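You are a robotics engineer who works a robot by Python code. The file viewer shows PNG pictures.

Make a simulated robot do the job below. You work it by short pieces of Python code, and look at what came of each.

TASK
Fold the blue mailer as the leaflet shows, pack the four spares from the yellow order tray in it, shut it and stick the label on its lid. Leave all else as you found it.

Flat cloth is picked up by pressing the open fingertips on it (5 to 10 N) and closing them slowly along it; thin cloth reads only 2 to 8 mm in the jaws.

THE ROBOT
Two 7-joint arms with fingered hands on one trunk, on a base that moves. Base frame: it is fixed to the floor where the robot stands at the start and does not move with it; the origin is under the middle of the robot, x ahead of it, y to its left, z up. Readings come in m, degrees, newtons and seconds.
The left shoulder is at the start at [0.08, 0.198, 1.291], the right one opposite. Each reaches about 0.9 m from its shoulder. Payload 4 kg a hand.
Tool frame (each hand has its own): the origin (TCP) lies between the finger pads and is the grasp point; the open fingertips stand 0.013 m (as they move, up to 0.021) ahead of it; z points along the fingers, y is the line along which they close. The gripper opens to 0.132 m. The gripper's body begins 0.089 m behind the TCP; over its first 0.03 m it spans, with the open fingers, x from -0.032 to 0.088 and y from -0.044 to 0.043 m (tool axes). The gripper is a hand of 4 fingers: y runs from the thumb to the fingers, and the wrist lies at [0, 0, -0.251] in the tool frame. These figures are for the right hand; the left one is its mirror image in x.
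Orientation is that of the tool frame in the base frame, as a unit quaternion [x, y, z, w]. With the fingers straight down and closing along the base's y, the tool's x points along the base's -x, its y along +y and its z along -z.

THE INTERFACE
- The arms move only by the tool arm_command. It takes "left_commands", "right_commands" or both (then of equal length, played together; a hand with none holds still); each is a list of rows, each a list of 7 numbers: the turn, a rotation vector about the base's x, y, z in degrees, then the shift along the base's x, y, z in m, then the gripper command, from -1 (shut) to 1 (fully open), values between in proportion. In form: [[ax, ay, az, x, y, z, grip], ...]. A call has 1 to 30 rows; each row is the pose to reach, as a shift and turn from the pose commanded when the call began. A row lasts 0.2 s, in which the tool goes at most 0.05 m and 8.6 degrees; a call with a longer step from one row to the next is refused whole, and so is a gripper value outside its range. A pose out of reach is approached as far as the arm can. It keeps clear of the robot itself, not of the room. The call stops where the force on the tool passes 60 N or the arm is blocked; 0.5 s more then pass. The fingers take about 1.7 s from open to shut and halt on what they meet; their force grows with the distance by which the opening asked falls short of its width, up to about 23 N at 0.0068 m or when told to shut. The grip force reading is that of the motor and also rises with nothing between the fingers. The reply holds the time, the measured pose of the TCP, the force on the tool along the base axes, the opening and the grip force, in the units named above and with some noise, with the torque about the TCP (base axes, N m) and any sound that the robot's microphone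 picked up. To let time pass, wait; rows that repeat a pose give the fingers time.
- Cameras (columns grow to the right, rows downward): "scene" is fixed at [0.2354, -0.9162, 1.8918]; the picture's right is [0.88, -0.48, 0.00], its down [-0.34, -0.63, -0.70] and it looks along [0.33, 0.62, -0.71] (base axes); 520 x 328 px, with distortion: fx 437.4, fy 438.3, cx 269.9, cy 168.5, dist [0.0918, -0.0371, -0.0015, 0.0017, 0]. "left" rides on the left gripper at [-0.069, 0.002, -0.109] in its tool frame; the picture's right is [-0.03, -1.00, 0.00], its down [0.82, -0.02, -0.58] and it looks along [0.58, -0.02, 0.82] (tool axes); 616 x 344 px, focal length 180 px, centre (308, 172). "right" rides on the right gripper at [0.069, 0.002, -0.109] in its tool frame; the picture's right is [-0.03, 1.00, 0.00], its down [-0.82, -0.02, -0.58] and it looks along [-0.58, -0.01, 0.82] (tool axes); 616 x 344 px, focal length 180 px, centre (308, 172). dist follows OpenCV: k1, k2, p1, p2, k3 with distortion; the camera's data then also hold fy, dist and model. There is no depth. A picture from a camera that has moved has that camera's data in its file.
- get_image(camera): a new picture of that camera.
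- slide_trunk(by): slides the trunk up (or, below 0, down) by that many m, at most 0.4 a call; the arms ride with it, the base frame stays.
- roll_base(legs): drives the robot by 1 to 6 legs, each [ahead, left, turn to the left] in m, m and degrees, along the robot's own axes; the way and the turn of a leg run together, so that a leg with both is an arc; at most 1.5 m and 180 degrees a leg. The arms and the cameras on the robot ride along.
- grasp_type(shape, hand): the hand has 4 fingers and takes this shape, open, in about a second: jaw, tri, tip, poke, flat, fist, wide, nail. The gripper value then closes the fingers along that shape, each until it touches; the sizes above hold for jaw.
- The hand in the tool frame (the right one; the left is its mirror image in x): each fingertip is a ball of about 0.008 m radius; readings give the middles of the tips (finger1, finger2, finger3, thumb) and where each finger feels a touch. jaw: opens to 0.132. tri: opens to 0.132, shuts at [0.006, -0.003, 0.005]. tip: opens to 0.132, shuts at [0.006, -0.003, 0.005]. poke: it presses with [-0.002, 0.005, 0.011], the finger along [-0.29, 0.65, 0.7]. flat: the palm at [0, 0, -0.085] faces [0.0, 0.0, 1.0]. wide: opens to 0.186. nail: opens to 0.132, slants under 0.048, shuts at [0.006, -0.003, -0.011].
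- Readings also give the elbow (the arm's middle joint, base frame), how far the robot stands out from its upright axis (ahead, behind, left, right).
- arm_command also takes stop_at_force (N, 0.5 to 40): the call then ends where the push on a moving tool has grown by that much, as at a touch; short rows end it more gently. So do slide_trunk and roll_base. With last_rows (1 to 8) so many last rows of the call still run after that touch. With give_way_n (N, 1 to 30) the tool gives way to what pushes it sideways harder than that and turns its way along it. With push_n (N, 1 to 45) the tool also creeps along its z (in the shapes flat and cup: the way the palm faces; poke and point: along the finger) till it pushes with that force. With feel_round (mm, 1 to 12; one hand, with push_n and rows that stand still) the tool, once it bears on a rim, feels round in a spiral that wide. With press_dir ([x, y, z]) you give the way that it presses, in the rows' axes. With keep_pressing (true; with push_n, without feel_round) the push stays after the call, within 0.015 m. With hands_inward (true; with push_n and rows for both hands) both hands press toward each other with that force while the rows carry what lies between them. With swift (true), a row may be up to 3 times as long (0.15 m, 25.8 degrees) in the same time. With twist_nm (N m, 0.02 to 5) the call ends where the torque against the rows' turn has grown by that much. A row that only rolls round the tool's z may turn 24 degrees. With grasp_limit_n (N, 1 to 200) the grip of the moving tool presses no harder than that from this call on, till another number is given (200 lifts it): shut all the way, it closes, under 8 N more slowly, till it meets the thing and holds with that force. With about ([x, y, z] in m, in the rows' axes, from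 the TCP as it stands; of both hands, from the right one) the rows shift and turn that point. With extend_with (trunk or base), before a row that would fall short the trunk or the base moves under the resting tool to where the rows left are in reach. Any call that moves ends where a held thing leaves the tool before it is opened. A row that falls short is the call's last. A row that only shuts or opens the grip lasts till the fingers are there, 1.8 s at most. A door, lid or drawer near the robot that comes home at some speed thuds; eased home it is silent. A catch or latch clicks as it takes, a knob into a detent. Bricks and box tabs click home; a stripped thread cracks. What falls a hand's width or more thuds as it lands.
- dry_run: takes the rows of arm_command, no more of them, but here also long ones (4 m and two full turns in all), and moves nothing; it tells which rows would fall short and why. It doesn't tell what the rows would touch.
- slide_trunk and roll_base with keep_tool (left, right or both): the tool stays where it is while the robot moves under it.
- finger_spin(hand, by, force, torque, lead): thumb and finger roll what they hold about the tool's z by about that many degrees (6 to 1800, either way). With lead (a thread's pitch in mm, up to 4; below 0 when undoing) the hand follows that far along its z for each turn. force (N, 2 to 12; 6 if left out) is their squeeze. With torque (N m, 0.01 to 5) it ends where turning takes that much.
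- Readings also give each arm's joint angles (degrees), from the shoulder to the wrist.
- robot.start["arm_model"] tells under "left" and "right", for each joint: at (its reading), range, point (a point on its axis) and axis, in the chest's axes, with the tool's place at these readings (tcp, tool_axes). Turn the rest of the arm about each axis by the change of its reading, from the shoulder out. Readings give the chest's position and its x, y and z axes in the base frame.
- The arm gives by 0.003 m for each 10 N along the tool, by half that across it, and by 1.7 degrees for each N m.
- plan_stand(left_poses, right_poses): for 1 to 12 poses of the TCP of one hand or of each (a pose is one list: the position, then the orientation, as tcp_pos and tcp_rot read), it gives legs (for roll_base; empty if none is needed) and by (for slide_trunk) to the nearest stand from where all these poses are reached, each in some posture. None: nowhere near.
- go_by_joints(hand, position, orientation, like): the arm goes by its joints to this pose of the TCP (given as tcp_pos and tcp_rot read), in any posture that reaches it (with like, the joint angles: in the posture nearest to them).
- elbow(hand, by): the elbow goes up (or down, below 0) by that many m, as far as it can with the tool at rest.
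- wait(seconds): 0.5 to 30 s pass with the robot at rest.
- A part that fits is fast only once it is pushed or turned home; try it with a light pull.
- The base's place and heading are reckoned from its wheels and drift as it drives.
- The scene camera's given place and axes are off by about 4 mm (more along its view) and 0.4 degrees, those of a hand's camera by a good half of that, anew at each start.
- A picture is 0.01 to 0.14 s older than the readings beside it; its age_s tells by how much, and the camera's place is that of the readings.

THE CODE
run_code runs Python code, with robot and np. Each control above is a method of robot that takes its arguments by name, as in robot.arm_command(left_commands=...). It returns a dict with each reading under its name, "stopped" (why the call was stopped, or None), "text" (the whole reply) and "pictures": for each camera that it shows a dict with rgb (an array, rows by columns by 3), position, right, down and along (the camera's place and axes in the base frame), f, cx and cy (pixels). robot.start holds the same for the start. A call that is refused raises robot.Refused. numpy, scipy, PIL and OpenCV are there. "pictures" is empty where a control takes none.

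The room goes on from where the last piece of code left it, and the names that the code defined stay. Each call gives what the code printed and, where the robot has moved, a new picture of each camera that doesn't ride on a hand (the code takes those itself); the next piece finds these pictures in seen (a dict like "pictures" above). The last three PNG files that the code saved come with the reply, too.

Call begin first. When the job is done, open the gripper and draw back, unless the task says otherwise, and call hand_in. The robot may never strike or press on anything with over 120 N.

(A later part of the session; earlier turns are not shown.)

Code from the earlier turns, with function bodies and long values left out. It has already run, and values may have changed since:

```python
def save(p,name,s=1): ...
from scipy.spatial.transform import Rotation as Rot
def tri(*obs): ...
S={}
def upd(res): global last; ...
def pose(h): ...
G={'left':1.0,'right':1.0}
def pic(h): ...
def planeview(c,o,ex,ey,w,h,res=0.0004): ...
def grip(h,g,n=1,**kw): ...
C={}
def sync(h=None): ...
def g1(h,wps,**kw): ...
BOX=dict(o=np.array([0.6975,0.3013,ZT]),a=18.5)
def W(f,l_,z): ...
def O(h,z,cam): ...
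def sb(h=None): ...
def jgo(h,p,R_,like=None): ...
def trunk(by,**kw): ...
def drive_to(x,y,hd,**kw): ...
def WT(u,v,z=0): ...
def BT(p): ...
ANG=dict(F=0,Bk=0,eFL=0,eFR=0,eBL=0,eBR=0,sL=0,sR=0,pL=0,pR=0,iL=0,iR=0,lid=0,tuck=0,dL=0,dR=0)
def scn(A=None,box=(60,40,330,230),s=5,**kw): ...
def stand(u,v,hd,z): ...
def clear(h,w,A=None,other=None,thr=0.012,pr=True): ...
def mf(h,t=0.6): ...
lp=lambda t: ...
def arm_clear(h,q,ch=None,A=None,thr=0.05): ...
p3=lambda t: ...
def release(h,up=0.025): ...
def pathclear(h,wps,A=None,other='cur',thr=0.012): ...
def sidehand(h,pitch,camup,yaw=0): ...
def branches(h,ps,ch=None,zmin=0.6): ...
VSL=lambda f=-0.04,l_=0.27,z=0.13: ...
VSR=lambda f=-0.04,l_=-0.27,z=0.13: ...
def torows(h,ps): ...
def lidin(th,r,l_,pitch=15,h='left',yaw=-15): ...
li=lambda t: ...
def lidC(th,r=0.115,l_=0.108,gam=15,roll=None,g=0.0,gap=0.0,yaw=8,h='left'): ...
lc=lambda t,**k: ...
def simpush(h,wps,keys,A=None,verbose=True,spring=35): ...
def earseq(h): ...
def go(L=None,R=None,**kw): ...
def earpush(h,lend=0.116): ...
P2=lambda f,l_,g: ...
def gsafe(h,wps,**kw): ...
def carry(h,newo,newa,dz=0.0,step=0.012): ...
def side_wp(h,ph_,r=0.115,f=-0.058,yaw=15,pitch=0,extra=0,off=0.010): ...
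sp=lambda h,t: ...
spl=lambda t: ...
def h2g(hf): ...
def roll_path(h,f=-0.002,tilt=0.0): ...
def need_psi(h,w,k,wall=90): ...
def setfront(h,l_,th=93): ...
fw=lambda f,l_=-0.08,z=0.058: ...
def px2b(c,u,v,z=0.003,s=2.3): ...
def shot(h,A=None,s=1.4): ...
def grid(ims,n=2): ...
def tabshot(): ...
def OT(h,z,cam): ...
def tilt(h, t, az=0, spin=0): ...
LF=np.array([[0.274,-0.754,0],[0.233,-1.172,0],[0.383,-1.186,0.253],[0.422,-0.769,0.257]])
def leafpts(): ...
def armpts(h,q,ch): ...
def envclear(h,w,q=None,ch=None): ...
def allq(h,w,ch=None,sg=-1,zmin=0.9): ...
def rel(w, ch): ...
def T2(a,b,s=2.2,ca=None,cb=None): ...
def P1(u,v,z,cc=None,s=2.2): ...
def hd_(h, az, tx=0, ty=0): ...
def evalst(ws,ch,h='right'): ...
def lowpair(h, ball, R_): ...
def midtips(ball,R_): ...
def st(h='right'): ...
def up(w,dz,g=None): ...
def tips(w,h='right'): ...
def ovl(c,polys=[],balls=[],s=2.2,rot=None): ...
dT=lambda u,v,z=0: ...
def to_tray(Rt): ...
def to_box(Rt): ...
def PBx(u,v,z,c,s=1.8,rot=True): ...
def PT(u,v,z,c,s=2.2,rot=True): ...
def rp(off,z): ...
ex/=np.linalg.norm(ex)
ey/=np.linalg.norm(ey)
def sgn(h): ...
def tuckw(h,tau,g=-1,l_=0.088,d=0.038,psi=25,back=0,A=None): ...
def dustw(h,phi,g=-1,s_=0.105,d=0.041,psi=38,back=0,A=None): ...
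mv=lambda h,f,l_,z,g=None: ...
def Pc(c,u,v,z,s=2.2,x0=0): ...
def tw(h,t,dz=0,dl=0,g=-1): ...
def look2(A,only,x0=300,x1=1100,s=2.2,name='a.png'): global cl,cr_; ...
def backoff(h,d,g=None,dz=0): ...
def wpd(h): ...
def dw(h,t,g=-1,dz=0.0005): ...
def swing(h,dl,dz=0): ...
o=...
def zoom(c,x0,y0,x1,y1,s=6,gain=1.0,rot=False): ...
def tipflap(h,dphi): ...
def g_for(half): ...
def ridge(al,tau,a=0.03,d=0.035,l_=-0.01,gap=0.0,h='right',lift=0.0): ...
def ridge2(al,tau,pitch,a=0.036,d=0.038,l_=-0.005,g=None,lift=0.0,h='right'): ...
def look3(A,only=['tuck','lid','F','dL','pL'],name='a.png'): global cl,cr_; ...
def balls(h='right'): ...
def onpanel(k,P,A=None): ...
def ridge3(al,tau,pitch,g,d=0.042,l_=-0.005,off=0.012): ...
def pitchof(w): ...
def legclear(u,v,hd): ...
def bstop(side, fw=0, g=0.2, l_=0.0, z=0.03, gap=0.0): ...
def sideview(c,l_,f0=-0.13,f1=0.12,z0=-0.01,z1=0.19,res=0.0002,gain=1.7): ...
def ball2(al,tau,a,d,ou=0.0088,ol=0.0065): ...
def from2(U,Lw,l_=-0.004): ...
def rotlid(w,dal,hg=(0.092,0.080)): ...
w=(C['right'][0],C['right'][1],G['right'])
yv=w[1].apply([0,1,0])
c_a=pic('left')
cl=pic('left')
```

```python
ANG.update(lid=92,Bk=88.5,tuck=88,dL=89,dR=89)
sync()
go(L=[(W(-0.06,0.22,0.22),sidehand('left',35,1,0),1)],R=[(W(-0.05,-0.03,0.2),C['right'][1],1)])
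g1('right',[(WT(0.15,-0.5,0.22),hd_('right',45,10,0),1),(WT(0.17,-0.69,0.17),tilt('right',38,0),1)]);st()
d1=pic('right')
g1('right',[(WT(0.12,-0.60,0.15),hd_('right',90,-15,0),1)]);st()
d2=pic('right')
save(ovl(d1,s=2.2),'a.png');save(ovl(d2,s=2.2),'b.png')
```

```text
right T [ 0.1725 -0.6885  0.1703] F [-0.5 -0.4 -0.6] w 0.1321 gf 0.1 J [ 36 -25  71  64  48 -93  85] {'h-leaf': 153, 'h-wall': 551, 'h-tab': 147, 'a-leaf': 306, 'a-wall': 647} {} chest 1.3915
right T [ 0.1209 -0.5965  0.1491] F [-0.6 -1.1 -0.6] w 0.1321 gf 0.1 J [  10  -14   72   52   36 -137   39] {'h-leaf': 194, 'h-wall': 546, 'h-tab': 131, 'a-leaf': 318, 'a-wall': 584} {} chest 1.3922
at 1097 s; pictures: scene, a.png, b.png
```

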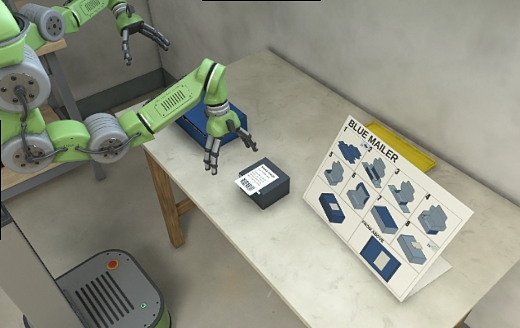

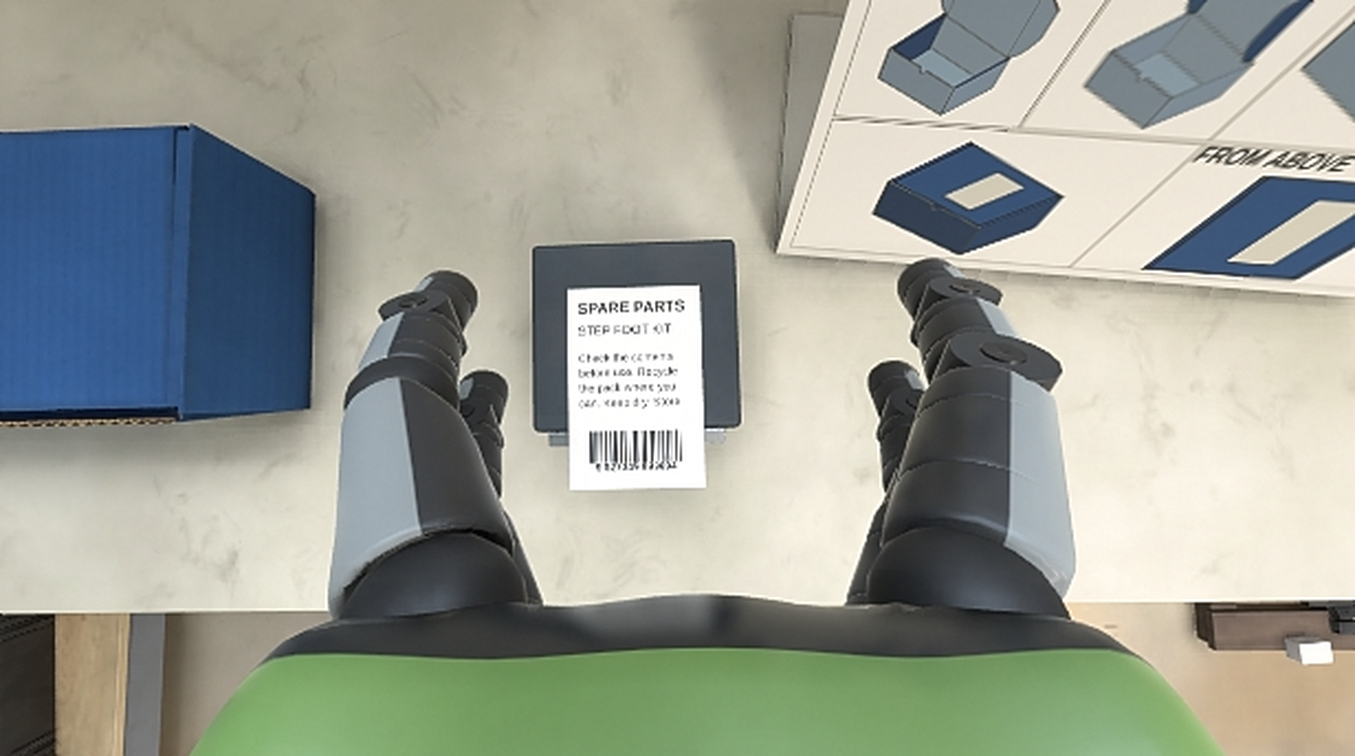

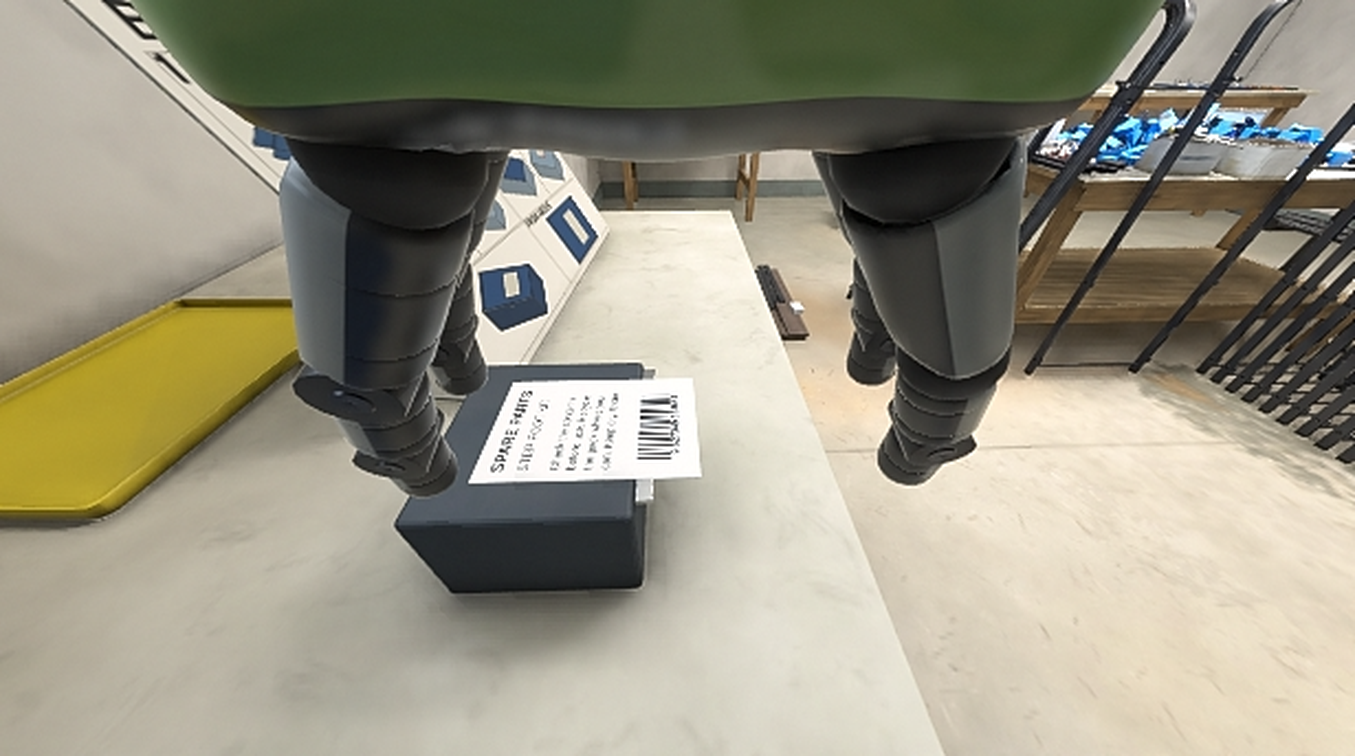

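```python
def T3(a,b):
    ub,vb=(b[0]+.5)/2.2-.5,(b[1]+.5)/2.2-.5
    p,e=tri((d1,(a[0]+.5)/2.2-.5,(a[1]+.5)/2.2-.5),(d2,615-ub,343-vb));return BT(p).round(4),round(max(e)*1000,1)
LB={}
for k,(a,b) in {'FL':((567,289),(469,484)),'FR':((699,285),(513,382)),'NR':((706,486),(693,378)),'NL':((570,490),(701,476)),'barL':((549,445),(652,500)),'barR':((725,441),(655,370)),'dFL':((533,246),(396,524)),'dNL':((535,430),(633,517))}.items():
    LB[k]=T3(a,b)[0];print(k,*T3(a,b))
g1('right',[(WT(0.12,-0.70,0.19),hd_('right',30,10,0),1)])
w=(WT(0.20,-0.93,0.14),tilt('right',72,-15),1);r=allq('right',w);print(r and (r[0].round(),r[1]),envclear('right',w))
g1('right',[(WT(0.16,-0.82,0.2),tilt('right',50,-10),1),w]);st()
c=pic('right');save(ovl(c,s=2.2),'a.png')
save(planeview(c,o+ex*0.0+ey*0.10,ex,ey,0.42,0.20,0.0003),'lf.png')
```

```text
FL [ 0.2263 -0.6228  0.0699] 0.3
FR [ 0.2264 -0.7003  0.0709] 0.0
NR [ 0.11   -0.7013  0.0703] 0.5
NL [ 0.1099 -0.6237  0.071 ] 0.1
barL [ 0.135  -0.6114  0.0695] 0.7
barR [ 0.1351 -0.7131  0.0683] 0.4
dFL [ 0.2528 -0.6025  0.0687] 0.5
dNL [ 0.1437 -0.6031  0.0688] 0.7
(array([ 58.,  10.,  33.,  44.,  81., -49.,  27.]), np.float64(41.54016530629561)) {'h-leaf': 92, 'h-wall': 512, 'h-tab': 113}
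right T [ 0.2009 -0.9307  0.1373] F [-0.8 -0.5  0.5] w 0.1321 gf 0.0 J [ 58   8  36  41  81 -49  27] {'h-leaf': 90, 'h-wall': 511, 'h-tab': 110, 'a-leaf': 248, 'a-wall': 672} {} chest 1.3848
Traceback (most recent call last):
  File "code193", line 12, in <module>
    save(planeview(c,o+ex*0.0+ey*0.10,ex,ey,0.42,0.20,0.0003),'lf.png')
                     ~^~~~~~~
ValueError: setting an array element with a sequence. The requested array has an inhomogeneous shape after 2 dimensions. The detected shape was (5, 2) + inhomogeneous part.
at 1102 s; pictures: scene, a.png
```

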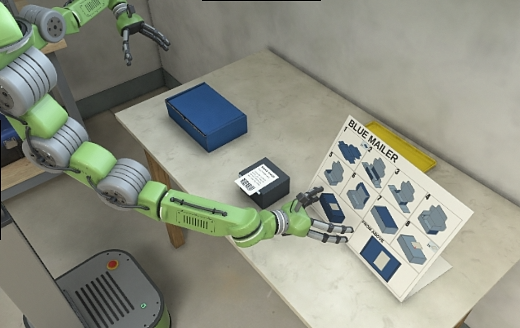

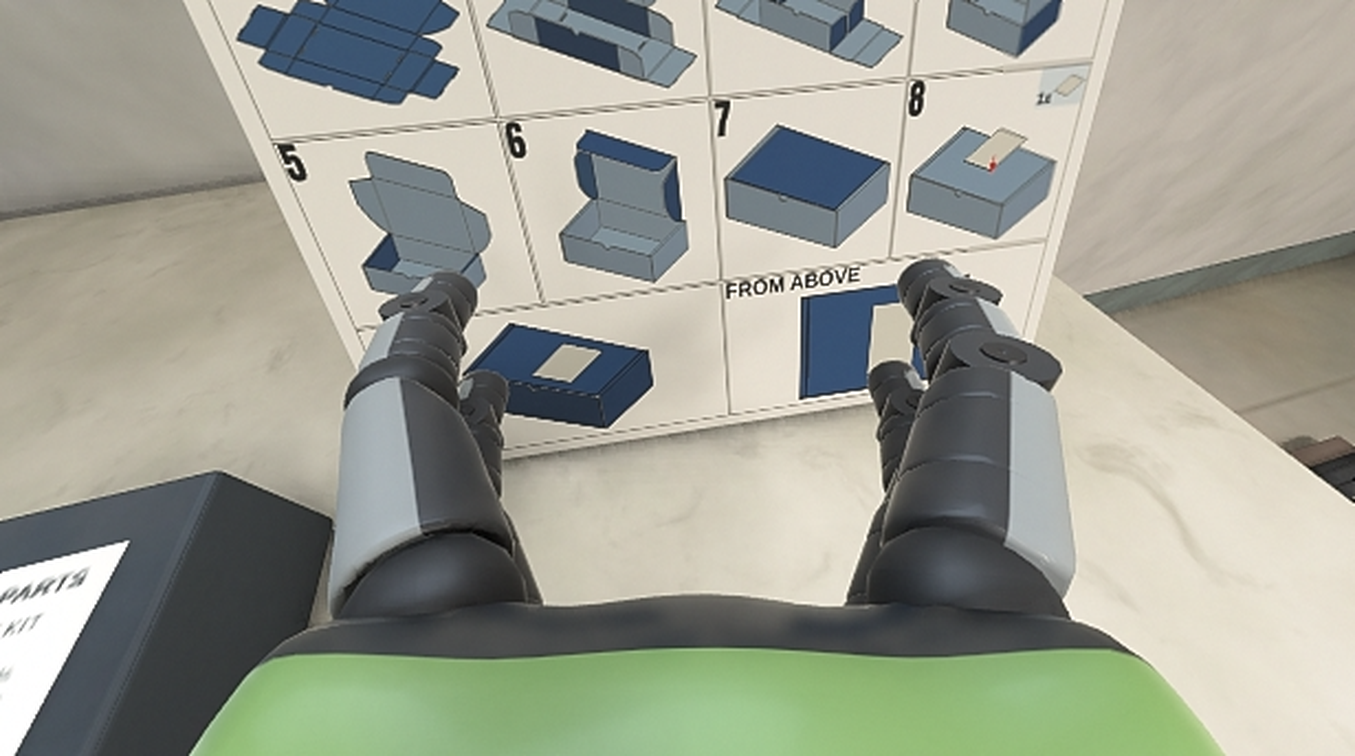

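```python
g1('right',[(WT(0.20,-1.02,0.09),tilt('right',75,-28),1)]);st()
c=pic('right');save(ovl(c,s=2.2),'a.png')
lo=WT(*LF[3]);lex=WT(*LF[2])-lo;lex/=np.linalg.norm(lex);ley=WT(*LF[0])-lo;ley-=lex*(ley@lex);ley/=np.linalg.norm(ley)
save(planeview(c,lo+lex*0.17+ley*0.10,lex,ley,0.27,0.21,0.00025),'lf.png')
```

```text
right T [ 0.2022 -1.0192  0.0895] F [ 0.3 -0.2  0.7] w 0.1321 gf 0.0 J [ 59  38   2  30 106 -32  -8] {'h-leaf': 42, 'h-wall': 496, 'h-tab': 62, 'a-leaf': 204, 'a-wall': 659} {} chest 1.3844
at 1105 s; pictures: scene, a.png, lf.png
```

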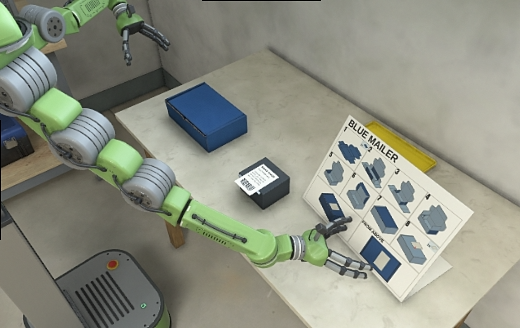

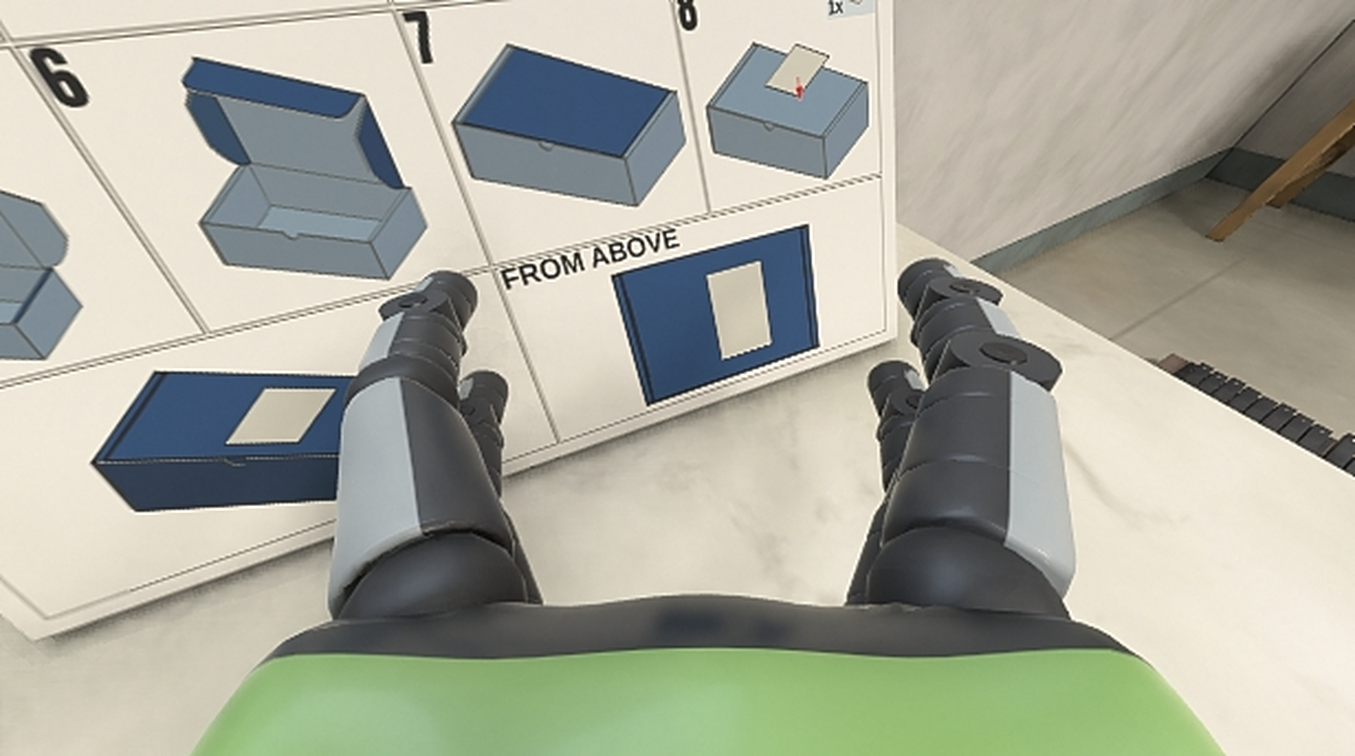

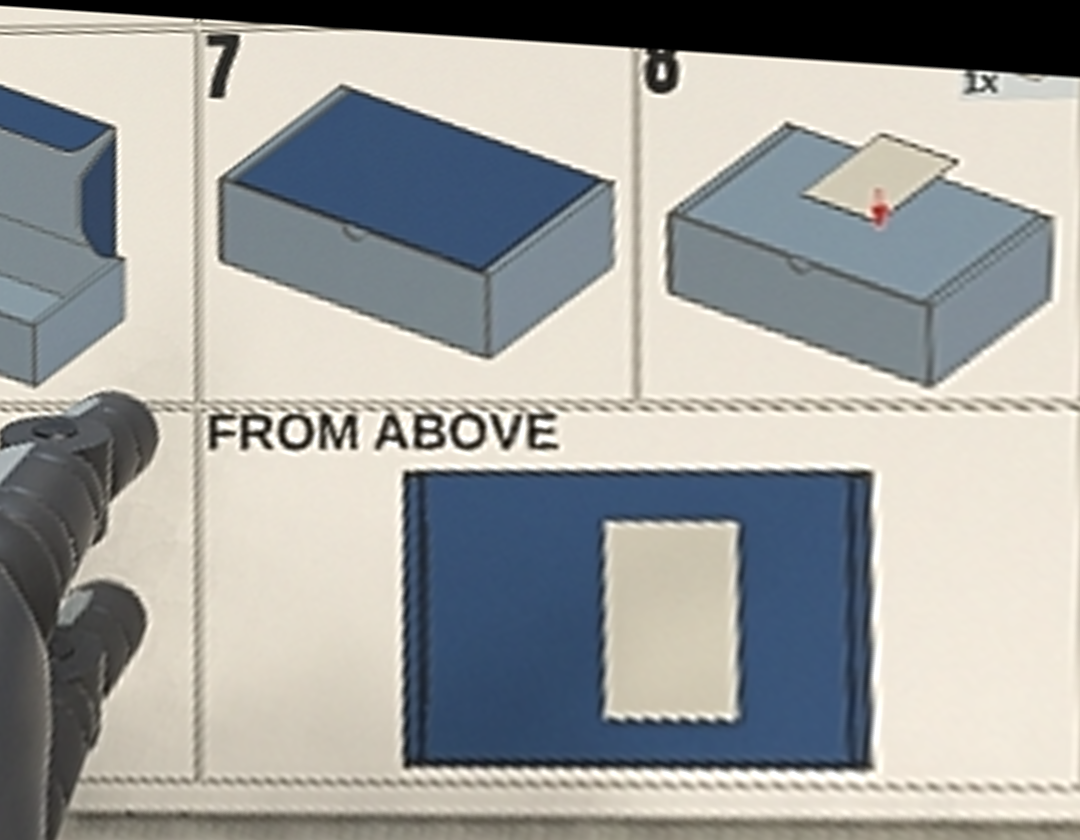

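```python
g1('right',[(WT(0.12,-0.97,0.14),tilt('right',70,-20),1),(WT(0.10,-0.80,0.2),tilt('right',55,-5),1)])
def flat(h,pitch,az=0,camleft=True):
    p=np.radians(pitch);Y=Rot.from_euler('z',az,degrees=True)
    return OT(h,Y.apply([np.cos(p),0,-np.sin(p)]),Y.apply([0,1 if camleft else -1,0]))
for camleft in (True,False):
    Rf=flat('right',0,0.4,camleft);PK=(midtips(WT(0.121,-0.6625,0.0705),Rf),Rf,-0.6)
    Rp=flat('right',20,0,camleft);PP=(midtips(WT(0.20,-0.283,0.116),Rp),Rp,-1)
    for u,v,z in ((-0.62,-0.36,1.13),(-0.62,-0.25,1.13),(-0.62,-0.25,1.2),(-0.66,-0.3,1.1)):
        ch=stand(u,v,11,z);print(camleft,u,v,z,[(lambda r:r and (r[0].round().astype(int).tolist(),round(r[1])))(allq('right',w,ch,-1,0.5)) for w in (PK,(PK[0]+dT(-0.06,0,0.02),Rf))])
    for u,v,z in ((-0.45,-0.27,1.25),(-0.45,-0.27,1.18),(-0.42,-0.35,1.25)):
        ch=stand(u,v,11,z);print('  place',u,v,z,[(lambda r:r and (r[0].round().astype(int).tolist(),round(r[1])))(allq('right',w,ch,-1,0.5)) for w in (PP,)])
print(envclear('right',PK));sb()
```

```text
True -0.62 -0.36 1.13 [([14, -3, 40, 73, 45, -29, -28], 55), ([17, -14, 44, 86, 45, -36, -22], 51)]
True -0.62 -0.25 1.13 [([28, 4, 42, 60, 72, -37, -49], 53), ([32, -5, 41, 77, 69, -46, -38], 54)]
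True -0.62 -0.25 1.2 [([28, 4, 39, 51, 91, -33, -73], 49), ([32, -7, 40, 69, 82, -40, -58], 55)]
True -0.66 -0.3 1.1 [([20, 9, 39, 62, 56, -33, -36], 54), ([23, -1, 42, 77, 54, -42, -26], 53)]
  place -0.45 -0.27 1.25 [([-29, -12, 44, 82, -19, -61, 51], 51)]
  place -0.45 -0.27 1.18 [([-29, -3, 37, 94, -9, -76, 47], 52)]
  place -0.42 -0.35 1.25 [([-42, -5, 38, 81, -27, -70, 64], 53)]
False -0.62 -0.36 1.13 [([14, -12, 60, 55, 54, -24, 140], 32), ([17, -28, 70, 66, 53, -29, 145], 25)]
False -0.62 -0.25 1.13 [([28, 1, 49, 54, 75, -36, 127], 45), ([32, -12, 56, 66, 73, -43, 135], 37)]
False -0.62 -0.25 1.2 [([28, 4, 39, 51, 91, -33, 107], 49), ([32, -7, 40, 69, 82, -40, 122], 50)]
False -0.66 -0.3 1.1 [([20, 2, 58, 43, 65, -29, 132], 37), ([23, -10, 62, 60, 59, -37, 145], 27)]
  place -0.45 -0.27 1.25 [([-29, -15, 51, 76, -20, -59, -128], 44)]
  place -0.45 -0.27 1.18 [([-29, -11, 52, 83, -12, -71, -133], 39)]
  place -0.42 -0.35 1.25 [([-42, -5, 38, 81, -27, -70, -116], 53)]
{'h-leaf': 169, 'h-wall': 620, 'h-tab': 13}
left box p [-0.0639  0.2202  0.2237] err [-3.9  0.2  3.7] 0.4 F [-0.4  0.5 -0.2] w 0.1319 gf 0.0 J [  25   19   63   11  113 -148   47]
right box p [-0.1384 -0.53    0.2005] err [-1.1  2.9  0.5] 0.3 F [ 0.2 -0.6 -0.4] w 0.1321 gf 0.0 J [ 60 -25  61  75  69 -90  66]
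at 1107 s; pictures: scene
```

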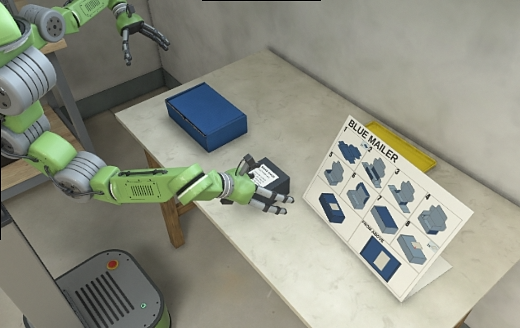

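```python
p=WT(-0.85,-0.30);drive_to(p[0],p[1],11.1)
chs=stand(-0.62,-0.30,11.1,1.17)
Rf=flat('right',0,0.4,True);PK=(midtips(WT(0.121,-0.6625,0.0705),Rf),Rf,-0.6)
wR=(PK[0]+dT(-0.06,0,0.03),Rf);wL=(WT(0.10,-0.52,0.19),tilt('left',58,-50))
for h,w in (('right',wR),('left',wL)):
    r=allq(h,w,chs,-1,0.5);print(r[0].round(),r[1]);w2=rel(w,chs);print(BT(w2[0]).round(3));jgo(h,w2[0],w2[1],r[0])
trunk(1.17-S['chest position'][2])
go(R=[mv('right',0,0,0,-0.6)])
p=WT(-0.62,-0.30);drive_to(p[0],p[1],11.1);st();st('left')
cl,cr_=pic('left'),pic('right');LP=[WT(*LB[k]) for k in ('FL','FR','NR','NL')]
save(grid([ovl(cl,[LP],s=1.9),ovl(cr_,[LP],s=1.9,rot=False)],1),'a.png')
```

```text
base [-0.4409, 0.0616, 10.5]
[ 26. -11.  42.  79.  65. -38. -41.] 52.75685934537472
[-0.181 -0.667  0.315]
[-27.  43.  33.  46.  44. -80.  91.] 43.99428462079292
[-0.135 -0.523  0.408]
base [-0.2088, 0.095, 11.3]
right T [ 0.0575 -0.6679  0.0936] F [-0.3  0.8 -0.3] w 0.0266 gf 0.0 J [ 26  -9  36  83  64 -38 -40] {'h-leaf': 226, 'h-wall': 679, 'h-tab': 36, 'a-leaf': 373, 'a-wall': 829} {} chest 1.1719
left T [ 0.1015 -0.5252  0.188 ] F [ 0.  -0.4 -0.3] w 0.1319 gf 0.0 J [-27  38  51  27  43 -73  87] {'h-leaf': 324, 'h-wall': 574, 'h-tab': 162, 'a-leaf': 471, 'a-wall': 703} {} chest 1.1719
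at 1126 s; pictures: scene, a.png
```

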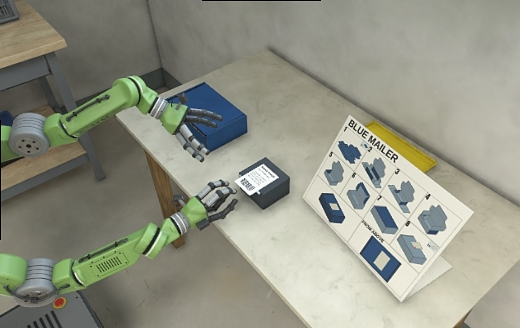

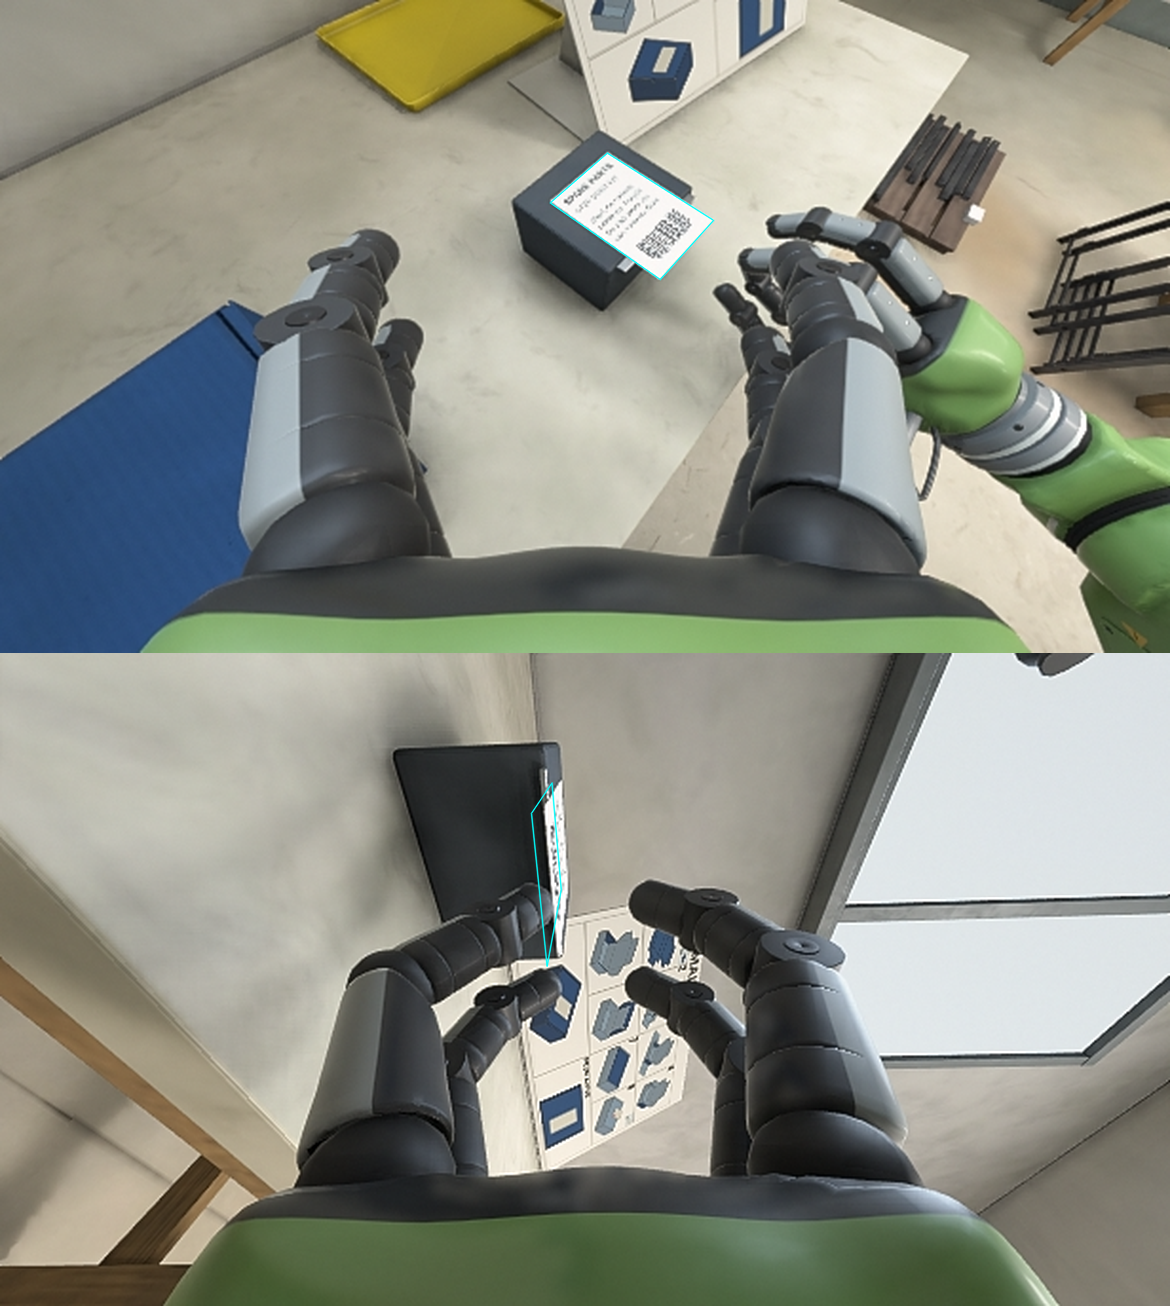

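```python
sync();g1('right',[(PK[0]+dT(-0.035,0,0.004),Rf,-0.6)],step=0.01);st()
cl,cr_=pic('left'),pic('right')
im=ovl(cr_,[LP],[pose('right')[0]+pose('right')[1].apply(t) for t in S['right_fingertips']],s=5,rot=False)[100:1100,1150:1950]
save(grid([im,ovl(cl,[LP],s=5)[200:1200,1300:2100]],2),'a.png');print(BT(cr_['position']))
```

```text
right T [ 0.0803 -0.6627  0.076 ] F [ 0.4  0.1 -0.1] w 0.0266 gf 0.1 J [ 23  -4  32  79  65 -33 -44] {'h-leaf': 202, 'h-wall': 656, 'h-tab': 19, 'a-leaf': 349, 'a-wall': 807} {} chest 1.1706
[-0.0288 -0.5939  0.0759]
at 1127 s; pictures: scene, a.png
```

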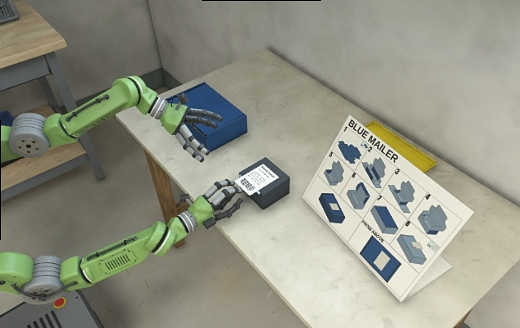

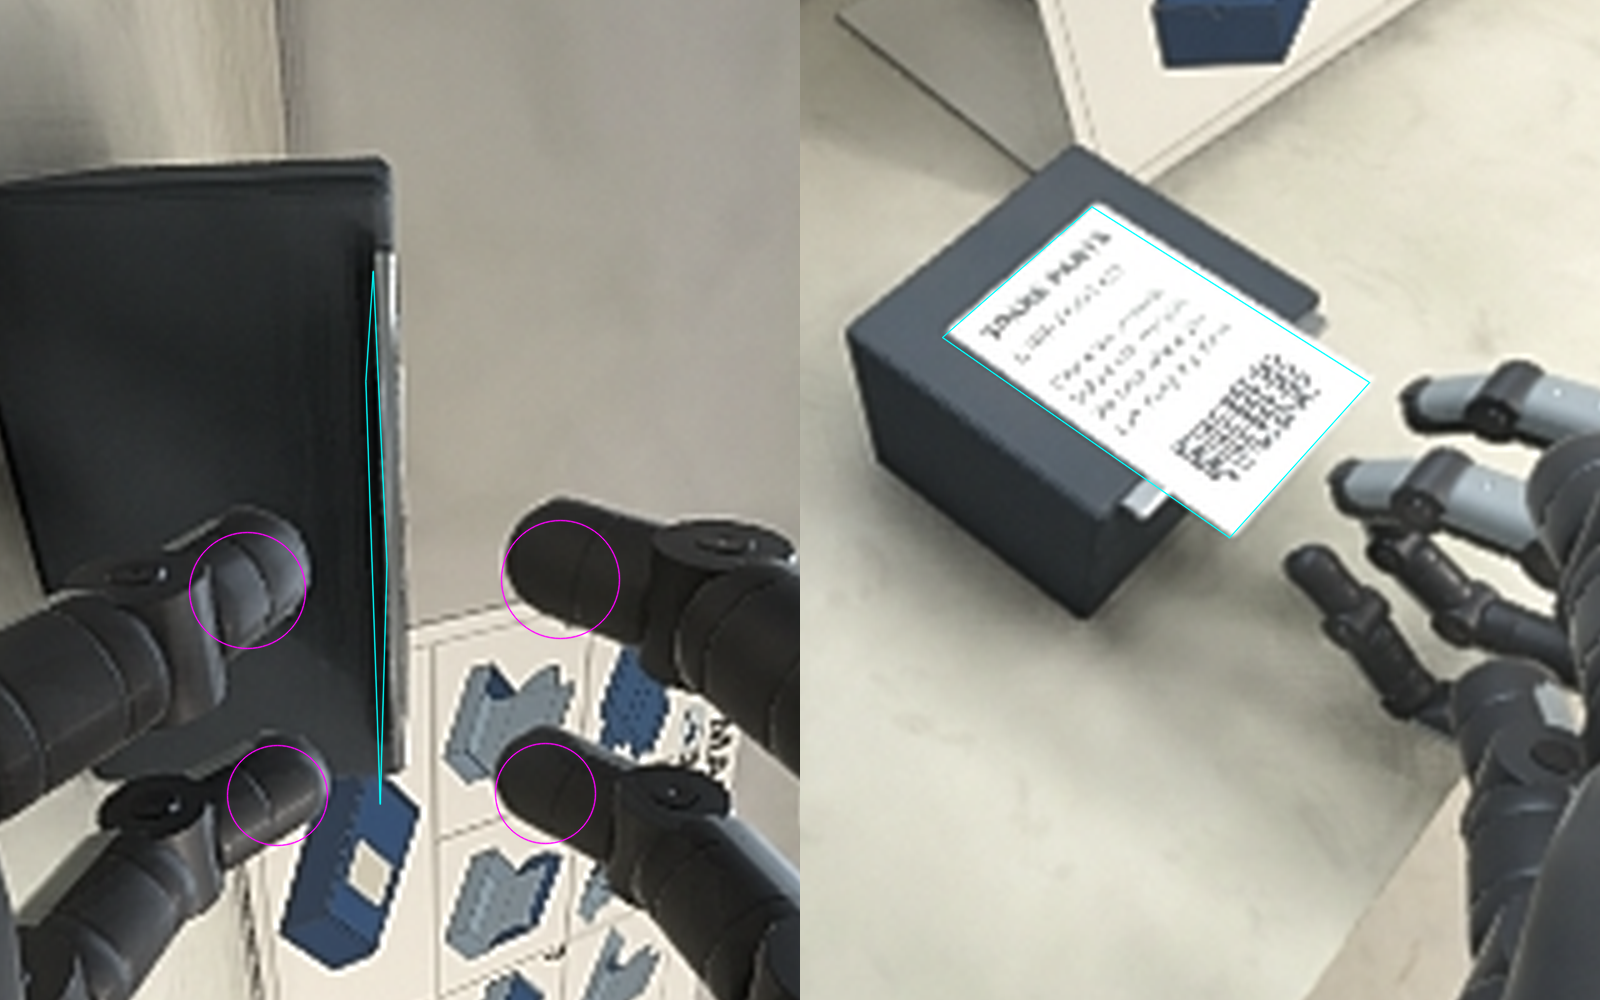

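```python
sync('right');PK=(midtips(WT(0.1205,-0.6625,0.075),Rf),Rf,-0.6)
g1('right',[PK],step=0.004,stop_at_force=2.5);st()
ca=pic('left')
grip('right',-0.8,grasp_limit_n=200);grip('right',-1);upd(robot.wait(seconds=0.6));st();print(last.get('right_touch'),mf('right'))
cl,cr_=pic('left'),pic('right')
im=ovl(cr_,[],[],s=5,rot=False)[100:1100,1150:1950]
save(grid([im,ovl(cl,[],s=5)[200:1200,1300:2100]],2),'a.png')
```

```text
right T [ 0.1161 -0.6618  0.073 ] F [-0.1 -1.   0.6] w 0.0266 gf 0.1 J [ 22   4  29  72  66 -30 -48] {'h-leaf': 170, 'h-wall': 620, 'h-tab': 15, 'a-leaf': 314, 'a-wall': 771} {} chest 1.1706
right T [ 0.1179 -0.6633  0.0754] F [3.1 0.  2.6] w 0.0 gf 23.3 J [ 22   4  29  72  66 -30 -48] {'h-leaf': 173, 'h-wall': 618, 'h-tab': 18, 'a-leaf': 314, 'a-wall': 771} {} chest 1.1707
[[0.0182, 0.001, 0.004], [-0.0178, 0.0009, 0.005], [-0.0184, -0.0003, 0.0047], [0.018, -0.0001, 0.0031]] [ 2.7 -0.3  2.4]
at 1132 s; pictures: scene, a.png
```

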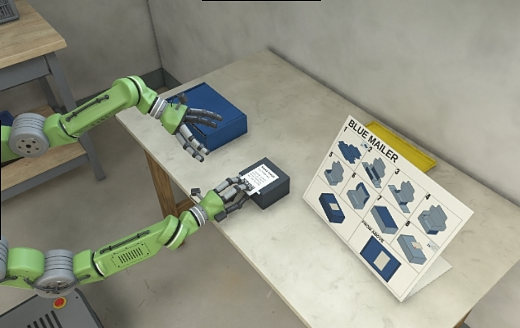

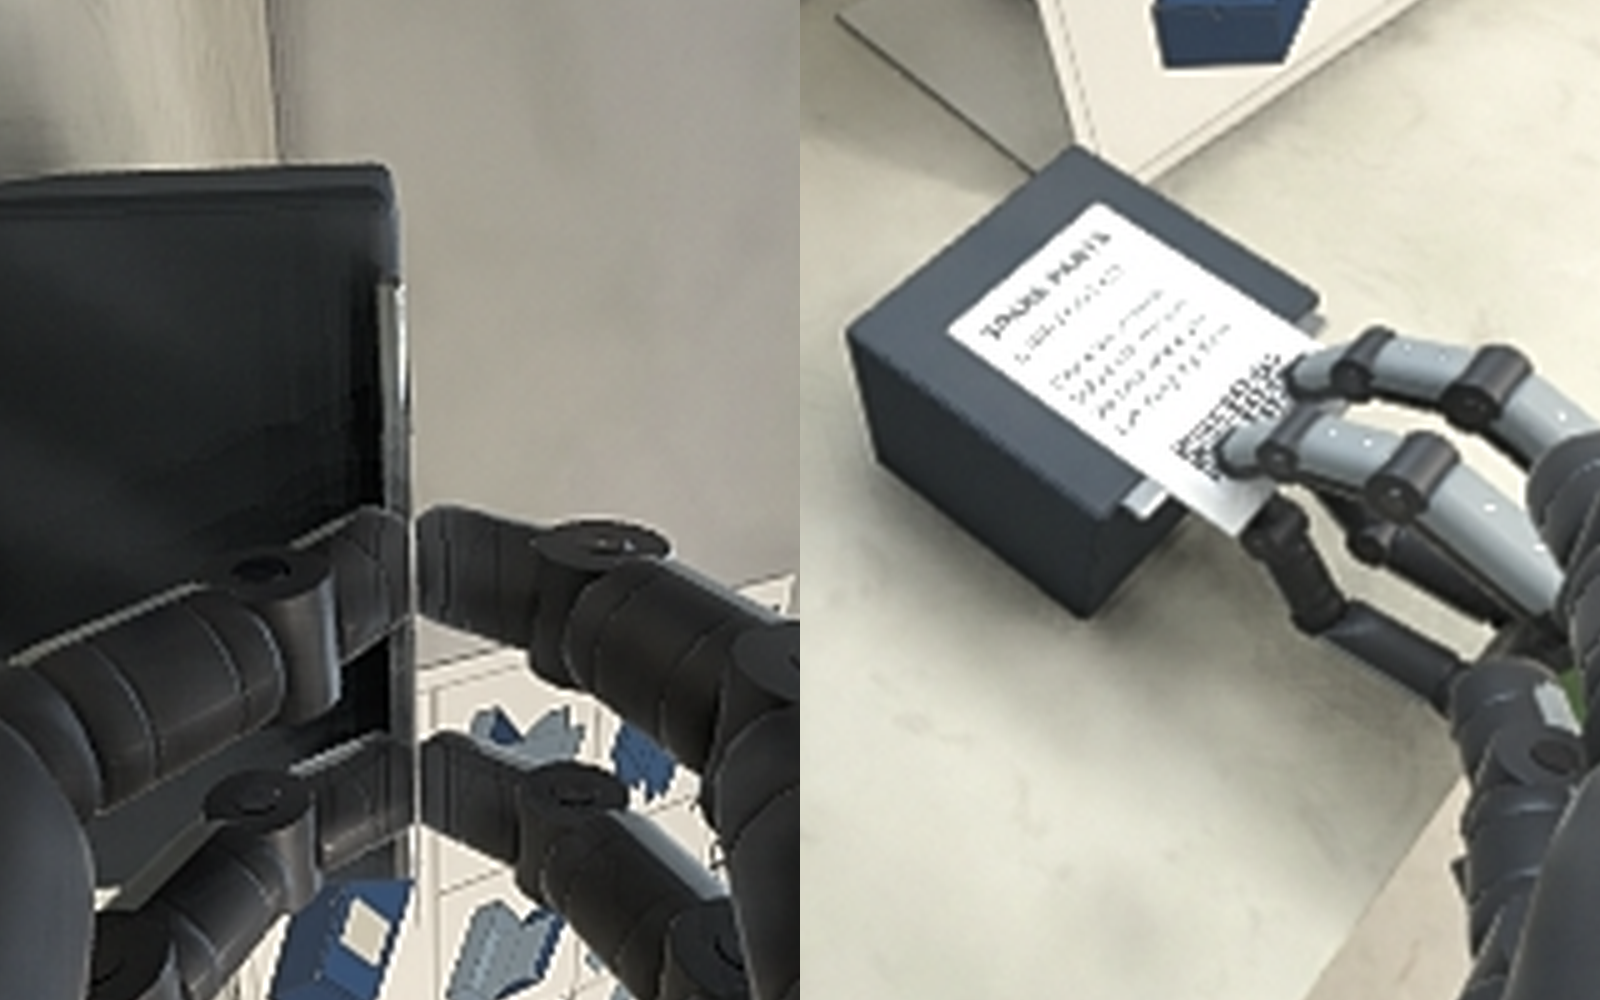

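```python
G['right']=-1;p0,R0_=C['right']
for k in range(1,5):
    gsafe('right',[(p0+dT(-0.004*k,0,0.0015*k),R0_,-1)],step=0.001,stop_at_force=10);print(k,BT(pose('right')[0]).round(4),mf('right',0.5),last.get('right_touch') is not None)
cl,cr_=pic('left'),pic('right')
im=ovl(cr_,[],[],s=5,rot=False)[100:1100,1150:1950]
save(grid([im,ovl(cl,[LP],s=5)[200:1200,1300:2100]],2),'a.png')
```

```text
1 [ 0.1109 -0.663   0.0748] [-0.1  0.2  0.2] True
2 [ 0.1087 -0.6632  0.0781] [-0.1 -0.1  0. ] True
3 [ 0.1042 -0.6628  0.0792] [-0.4  0.2 -0.2] True
4 [ 0.1002 -0.662   0.0814] [ 0.   0.1 -0.1] True
at 1140 s; pictures: scene, a.png
```

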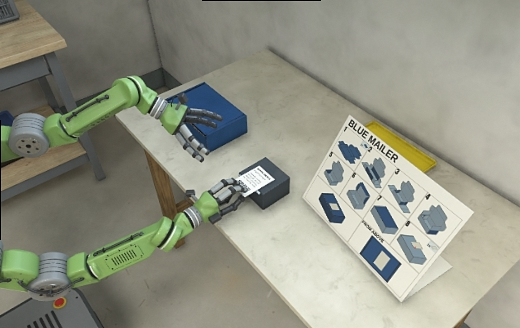

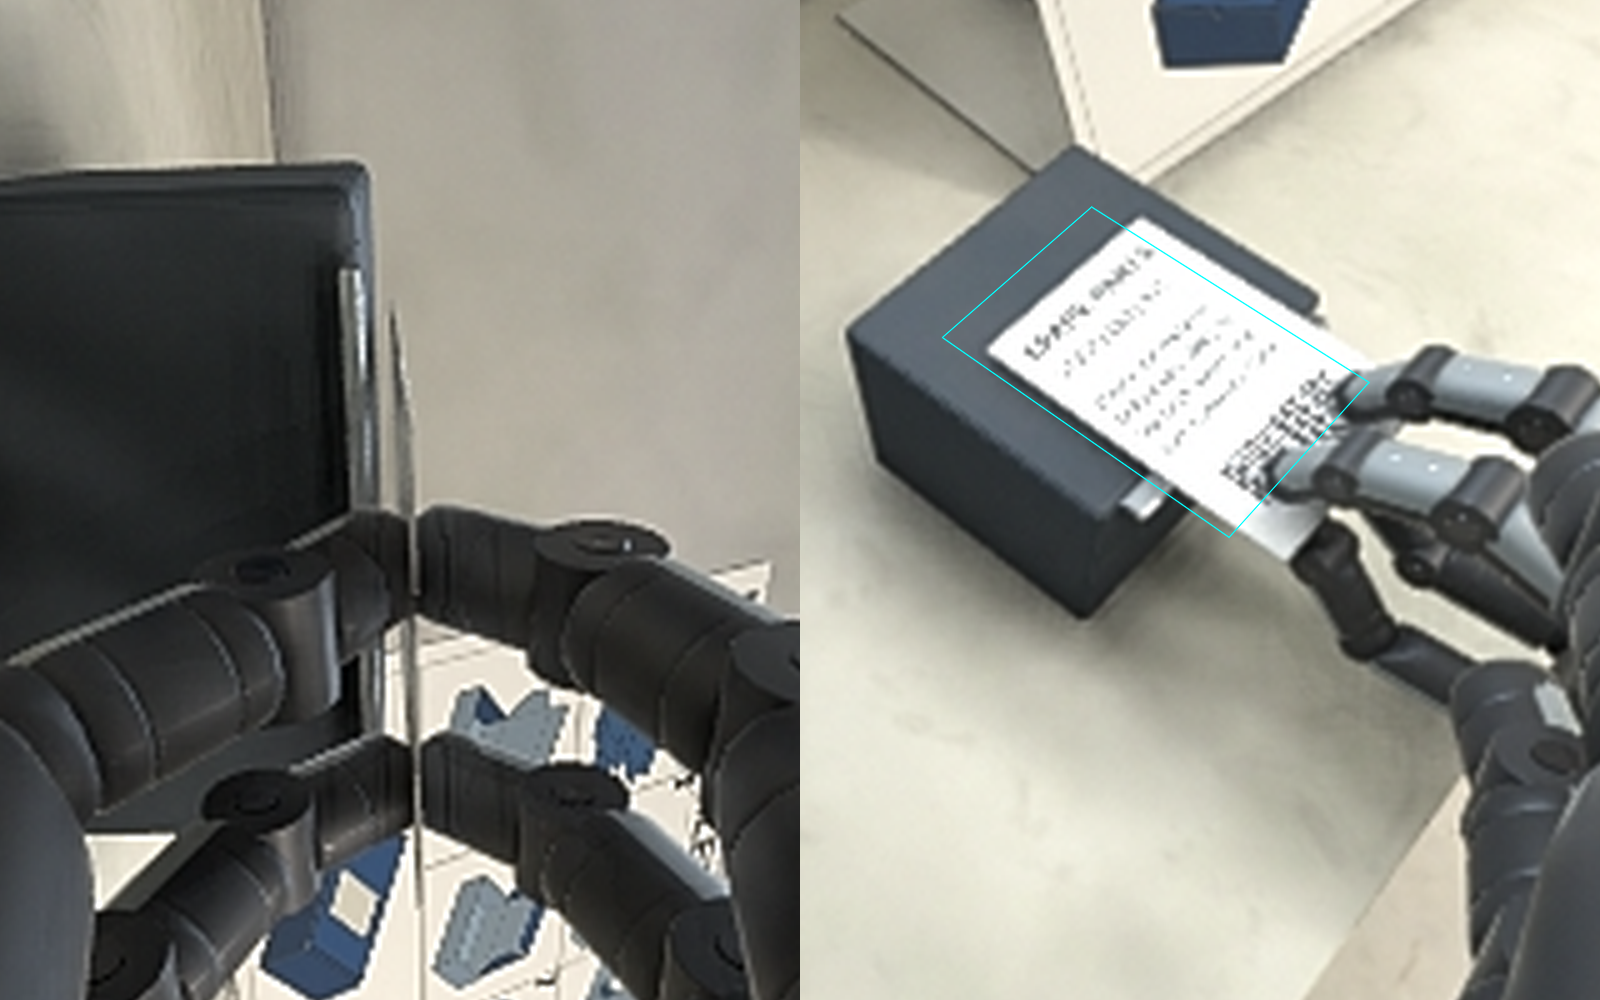

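```python
g1('right',[(C['right'][0]+dT(-0.02,0,0.03),Rf,-1)],step=0.008);st()
cl,cr_=pic('left'),pic('right');save(ovl(cl,s=5)[100:1100,1200:2200],'a.png')
BOX['o']=W(0.010,0,0)
def lab_hand(pitch,fpinch,zp,l_=-0.019,yaw=0):
    p=np.radians(pitch);Y=Rot.from_euler('z',yaw,degrees=True);R_=O('right',Y.apply([np.cos(p),0,-np.sin(p)]),Y.apply([0,1,0]))
    return (midtips(W(fpinch,l_,zp),R_),R_,-1)
for pitch in (15,18,20,23):
    w=lab_hand(pitch,0.058-0.103*np.cos(np.radians(pitch)),0.080+0.103*np.sin(np.radians(pitch))+0.002)
    print(pitch,clear('right',w,None,None,0.02),clear('right',(w[0],w[1],-0.8),None,None,0.02))
PP=lab_hand(20,-0.039,0.117)
wLc=(W(0.03,0.01,0.16),sidehand('left',55,1,35),1);wLp=(W(0.045,-0.019,0.09),sidehand('left',55,1,35),-1)
for u,v,z in ((-0.42,-0.27,1.25),(-0.42,-0.33,1.27),(-0.40,-0.35,1.30),(-0.45,-0.35,1.25)):
    ch=stand(u,v,11,z);print(u,v,z,[(lambda r:r and (r[0].round().astype(int).tolist(),round(r[1])))(allq(h,w,ch,-1,0.5)) for h,w in (('right',PP),('right',(PP[0]+dT(-0.06,0,0.0),PP[1])),('left',wLc),('left',wLp))])
print(clear('left',wLc,None,PP),clear('left',wLp,None,PP))
```

```text
right T [ 0.079  -0.6627  0.1112] F [-0.1  0.4 -0.6] w 0.0 gf 22.9 J [ 24  -5  37  80  61 -37 -37] {'h-leaf': 221, 'h-wall': 657, 'h-tab': 56, 'a-leaf': 357, 'a-wall': 808} {} chest 1.1707
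15 {'F': (-2, 'fing'), 'lid': (1, 'fing'), 'tuck': (1, 'fing')} {'F': (-7, 'fing'), 'lid': (-4, 'fing'), 'tuck': (-4, 'fing')}
18 {'F': (6, 'fing'), 'lid': (8, 'fing'), 'tuck': (8, 'fing')} {'F': (1, 'fing'), 'lid': (3, 'fing'), 'tuck': (3, 'fing')}
20 {'F': (11, 'fing'), 'lid': (12, 'fing'), 'tuck': (13, 'fing')} {'F': (6, 'fing'), 'lid': (8, 'fing'), 'tuck': (8, 'fing')}
23 {'F': (18, 'fing'), 'lid': (20, 'fing'), 'tuck': (20, 'fing')} {'F': (14, 'fing'), 'lid': (15, 'fing'), 'tuck': (15, 'fing')}
-0.42 -0.27 1.25 [([-31, -14, 41, 89, -18, -64, 51], 52), ([-37, -22, 38, 102, -21, -70, 56], 44), ([-7, 31, 39, 52, 65, -118, 91], 46), ([-10, 34, 29, 49, 57, -104, 82], 44)]
-0.42 -0.33 1.27 [([-38, -11, 44, 77, -28, -64, 63], 51), ([-45, -14, 35, 93, -28, -72, 66], 50), ([0, 29, 40, 52, 69, -119, 86], 45), ([-3, 30, 31, 49, 60, -105, 76], 46)]
-0.4 -0.35 1.3 [([-43, -10, 39, 77, -33, -64, 69], 54), ([-49, -17, 37, 87, -34, -72, 75], 49), ([2, 20, 45, 53, 69, -118, 82], 46), ([-1, 23, 35, 50, 60, -104, 73], 48)]
-0.45 -0.35 1.25 [([-38, -1, 40, 73, -26, -65, 61], 55), ([-44, -7, 36, 87, -26, -73, 64], 51), ([2, 39, 35, 45, 69, -118, 82], 43), ([-1, 40, 26, 42, 60, -104, 73], 40)]
{'other': (-2, 'fing', 'fing')} {'lid': (-9, 'fing'), 'other': (8, 'fing', 'fing')}
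at 1142 s; pictures: scene, a.png
```

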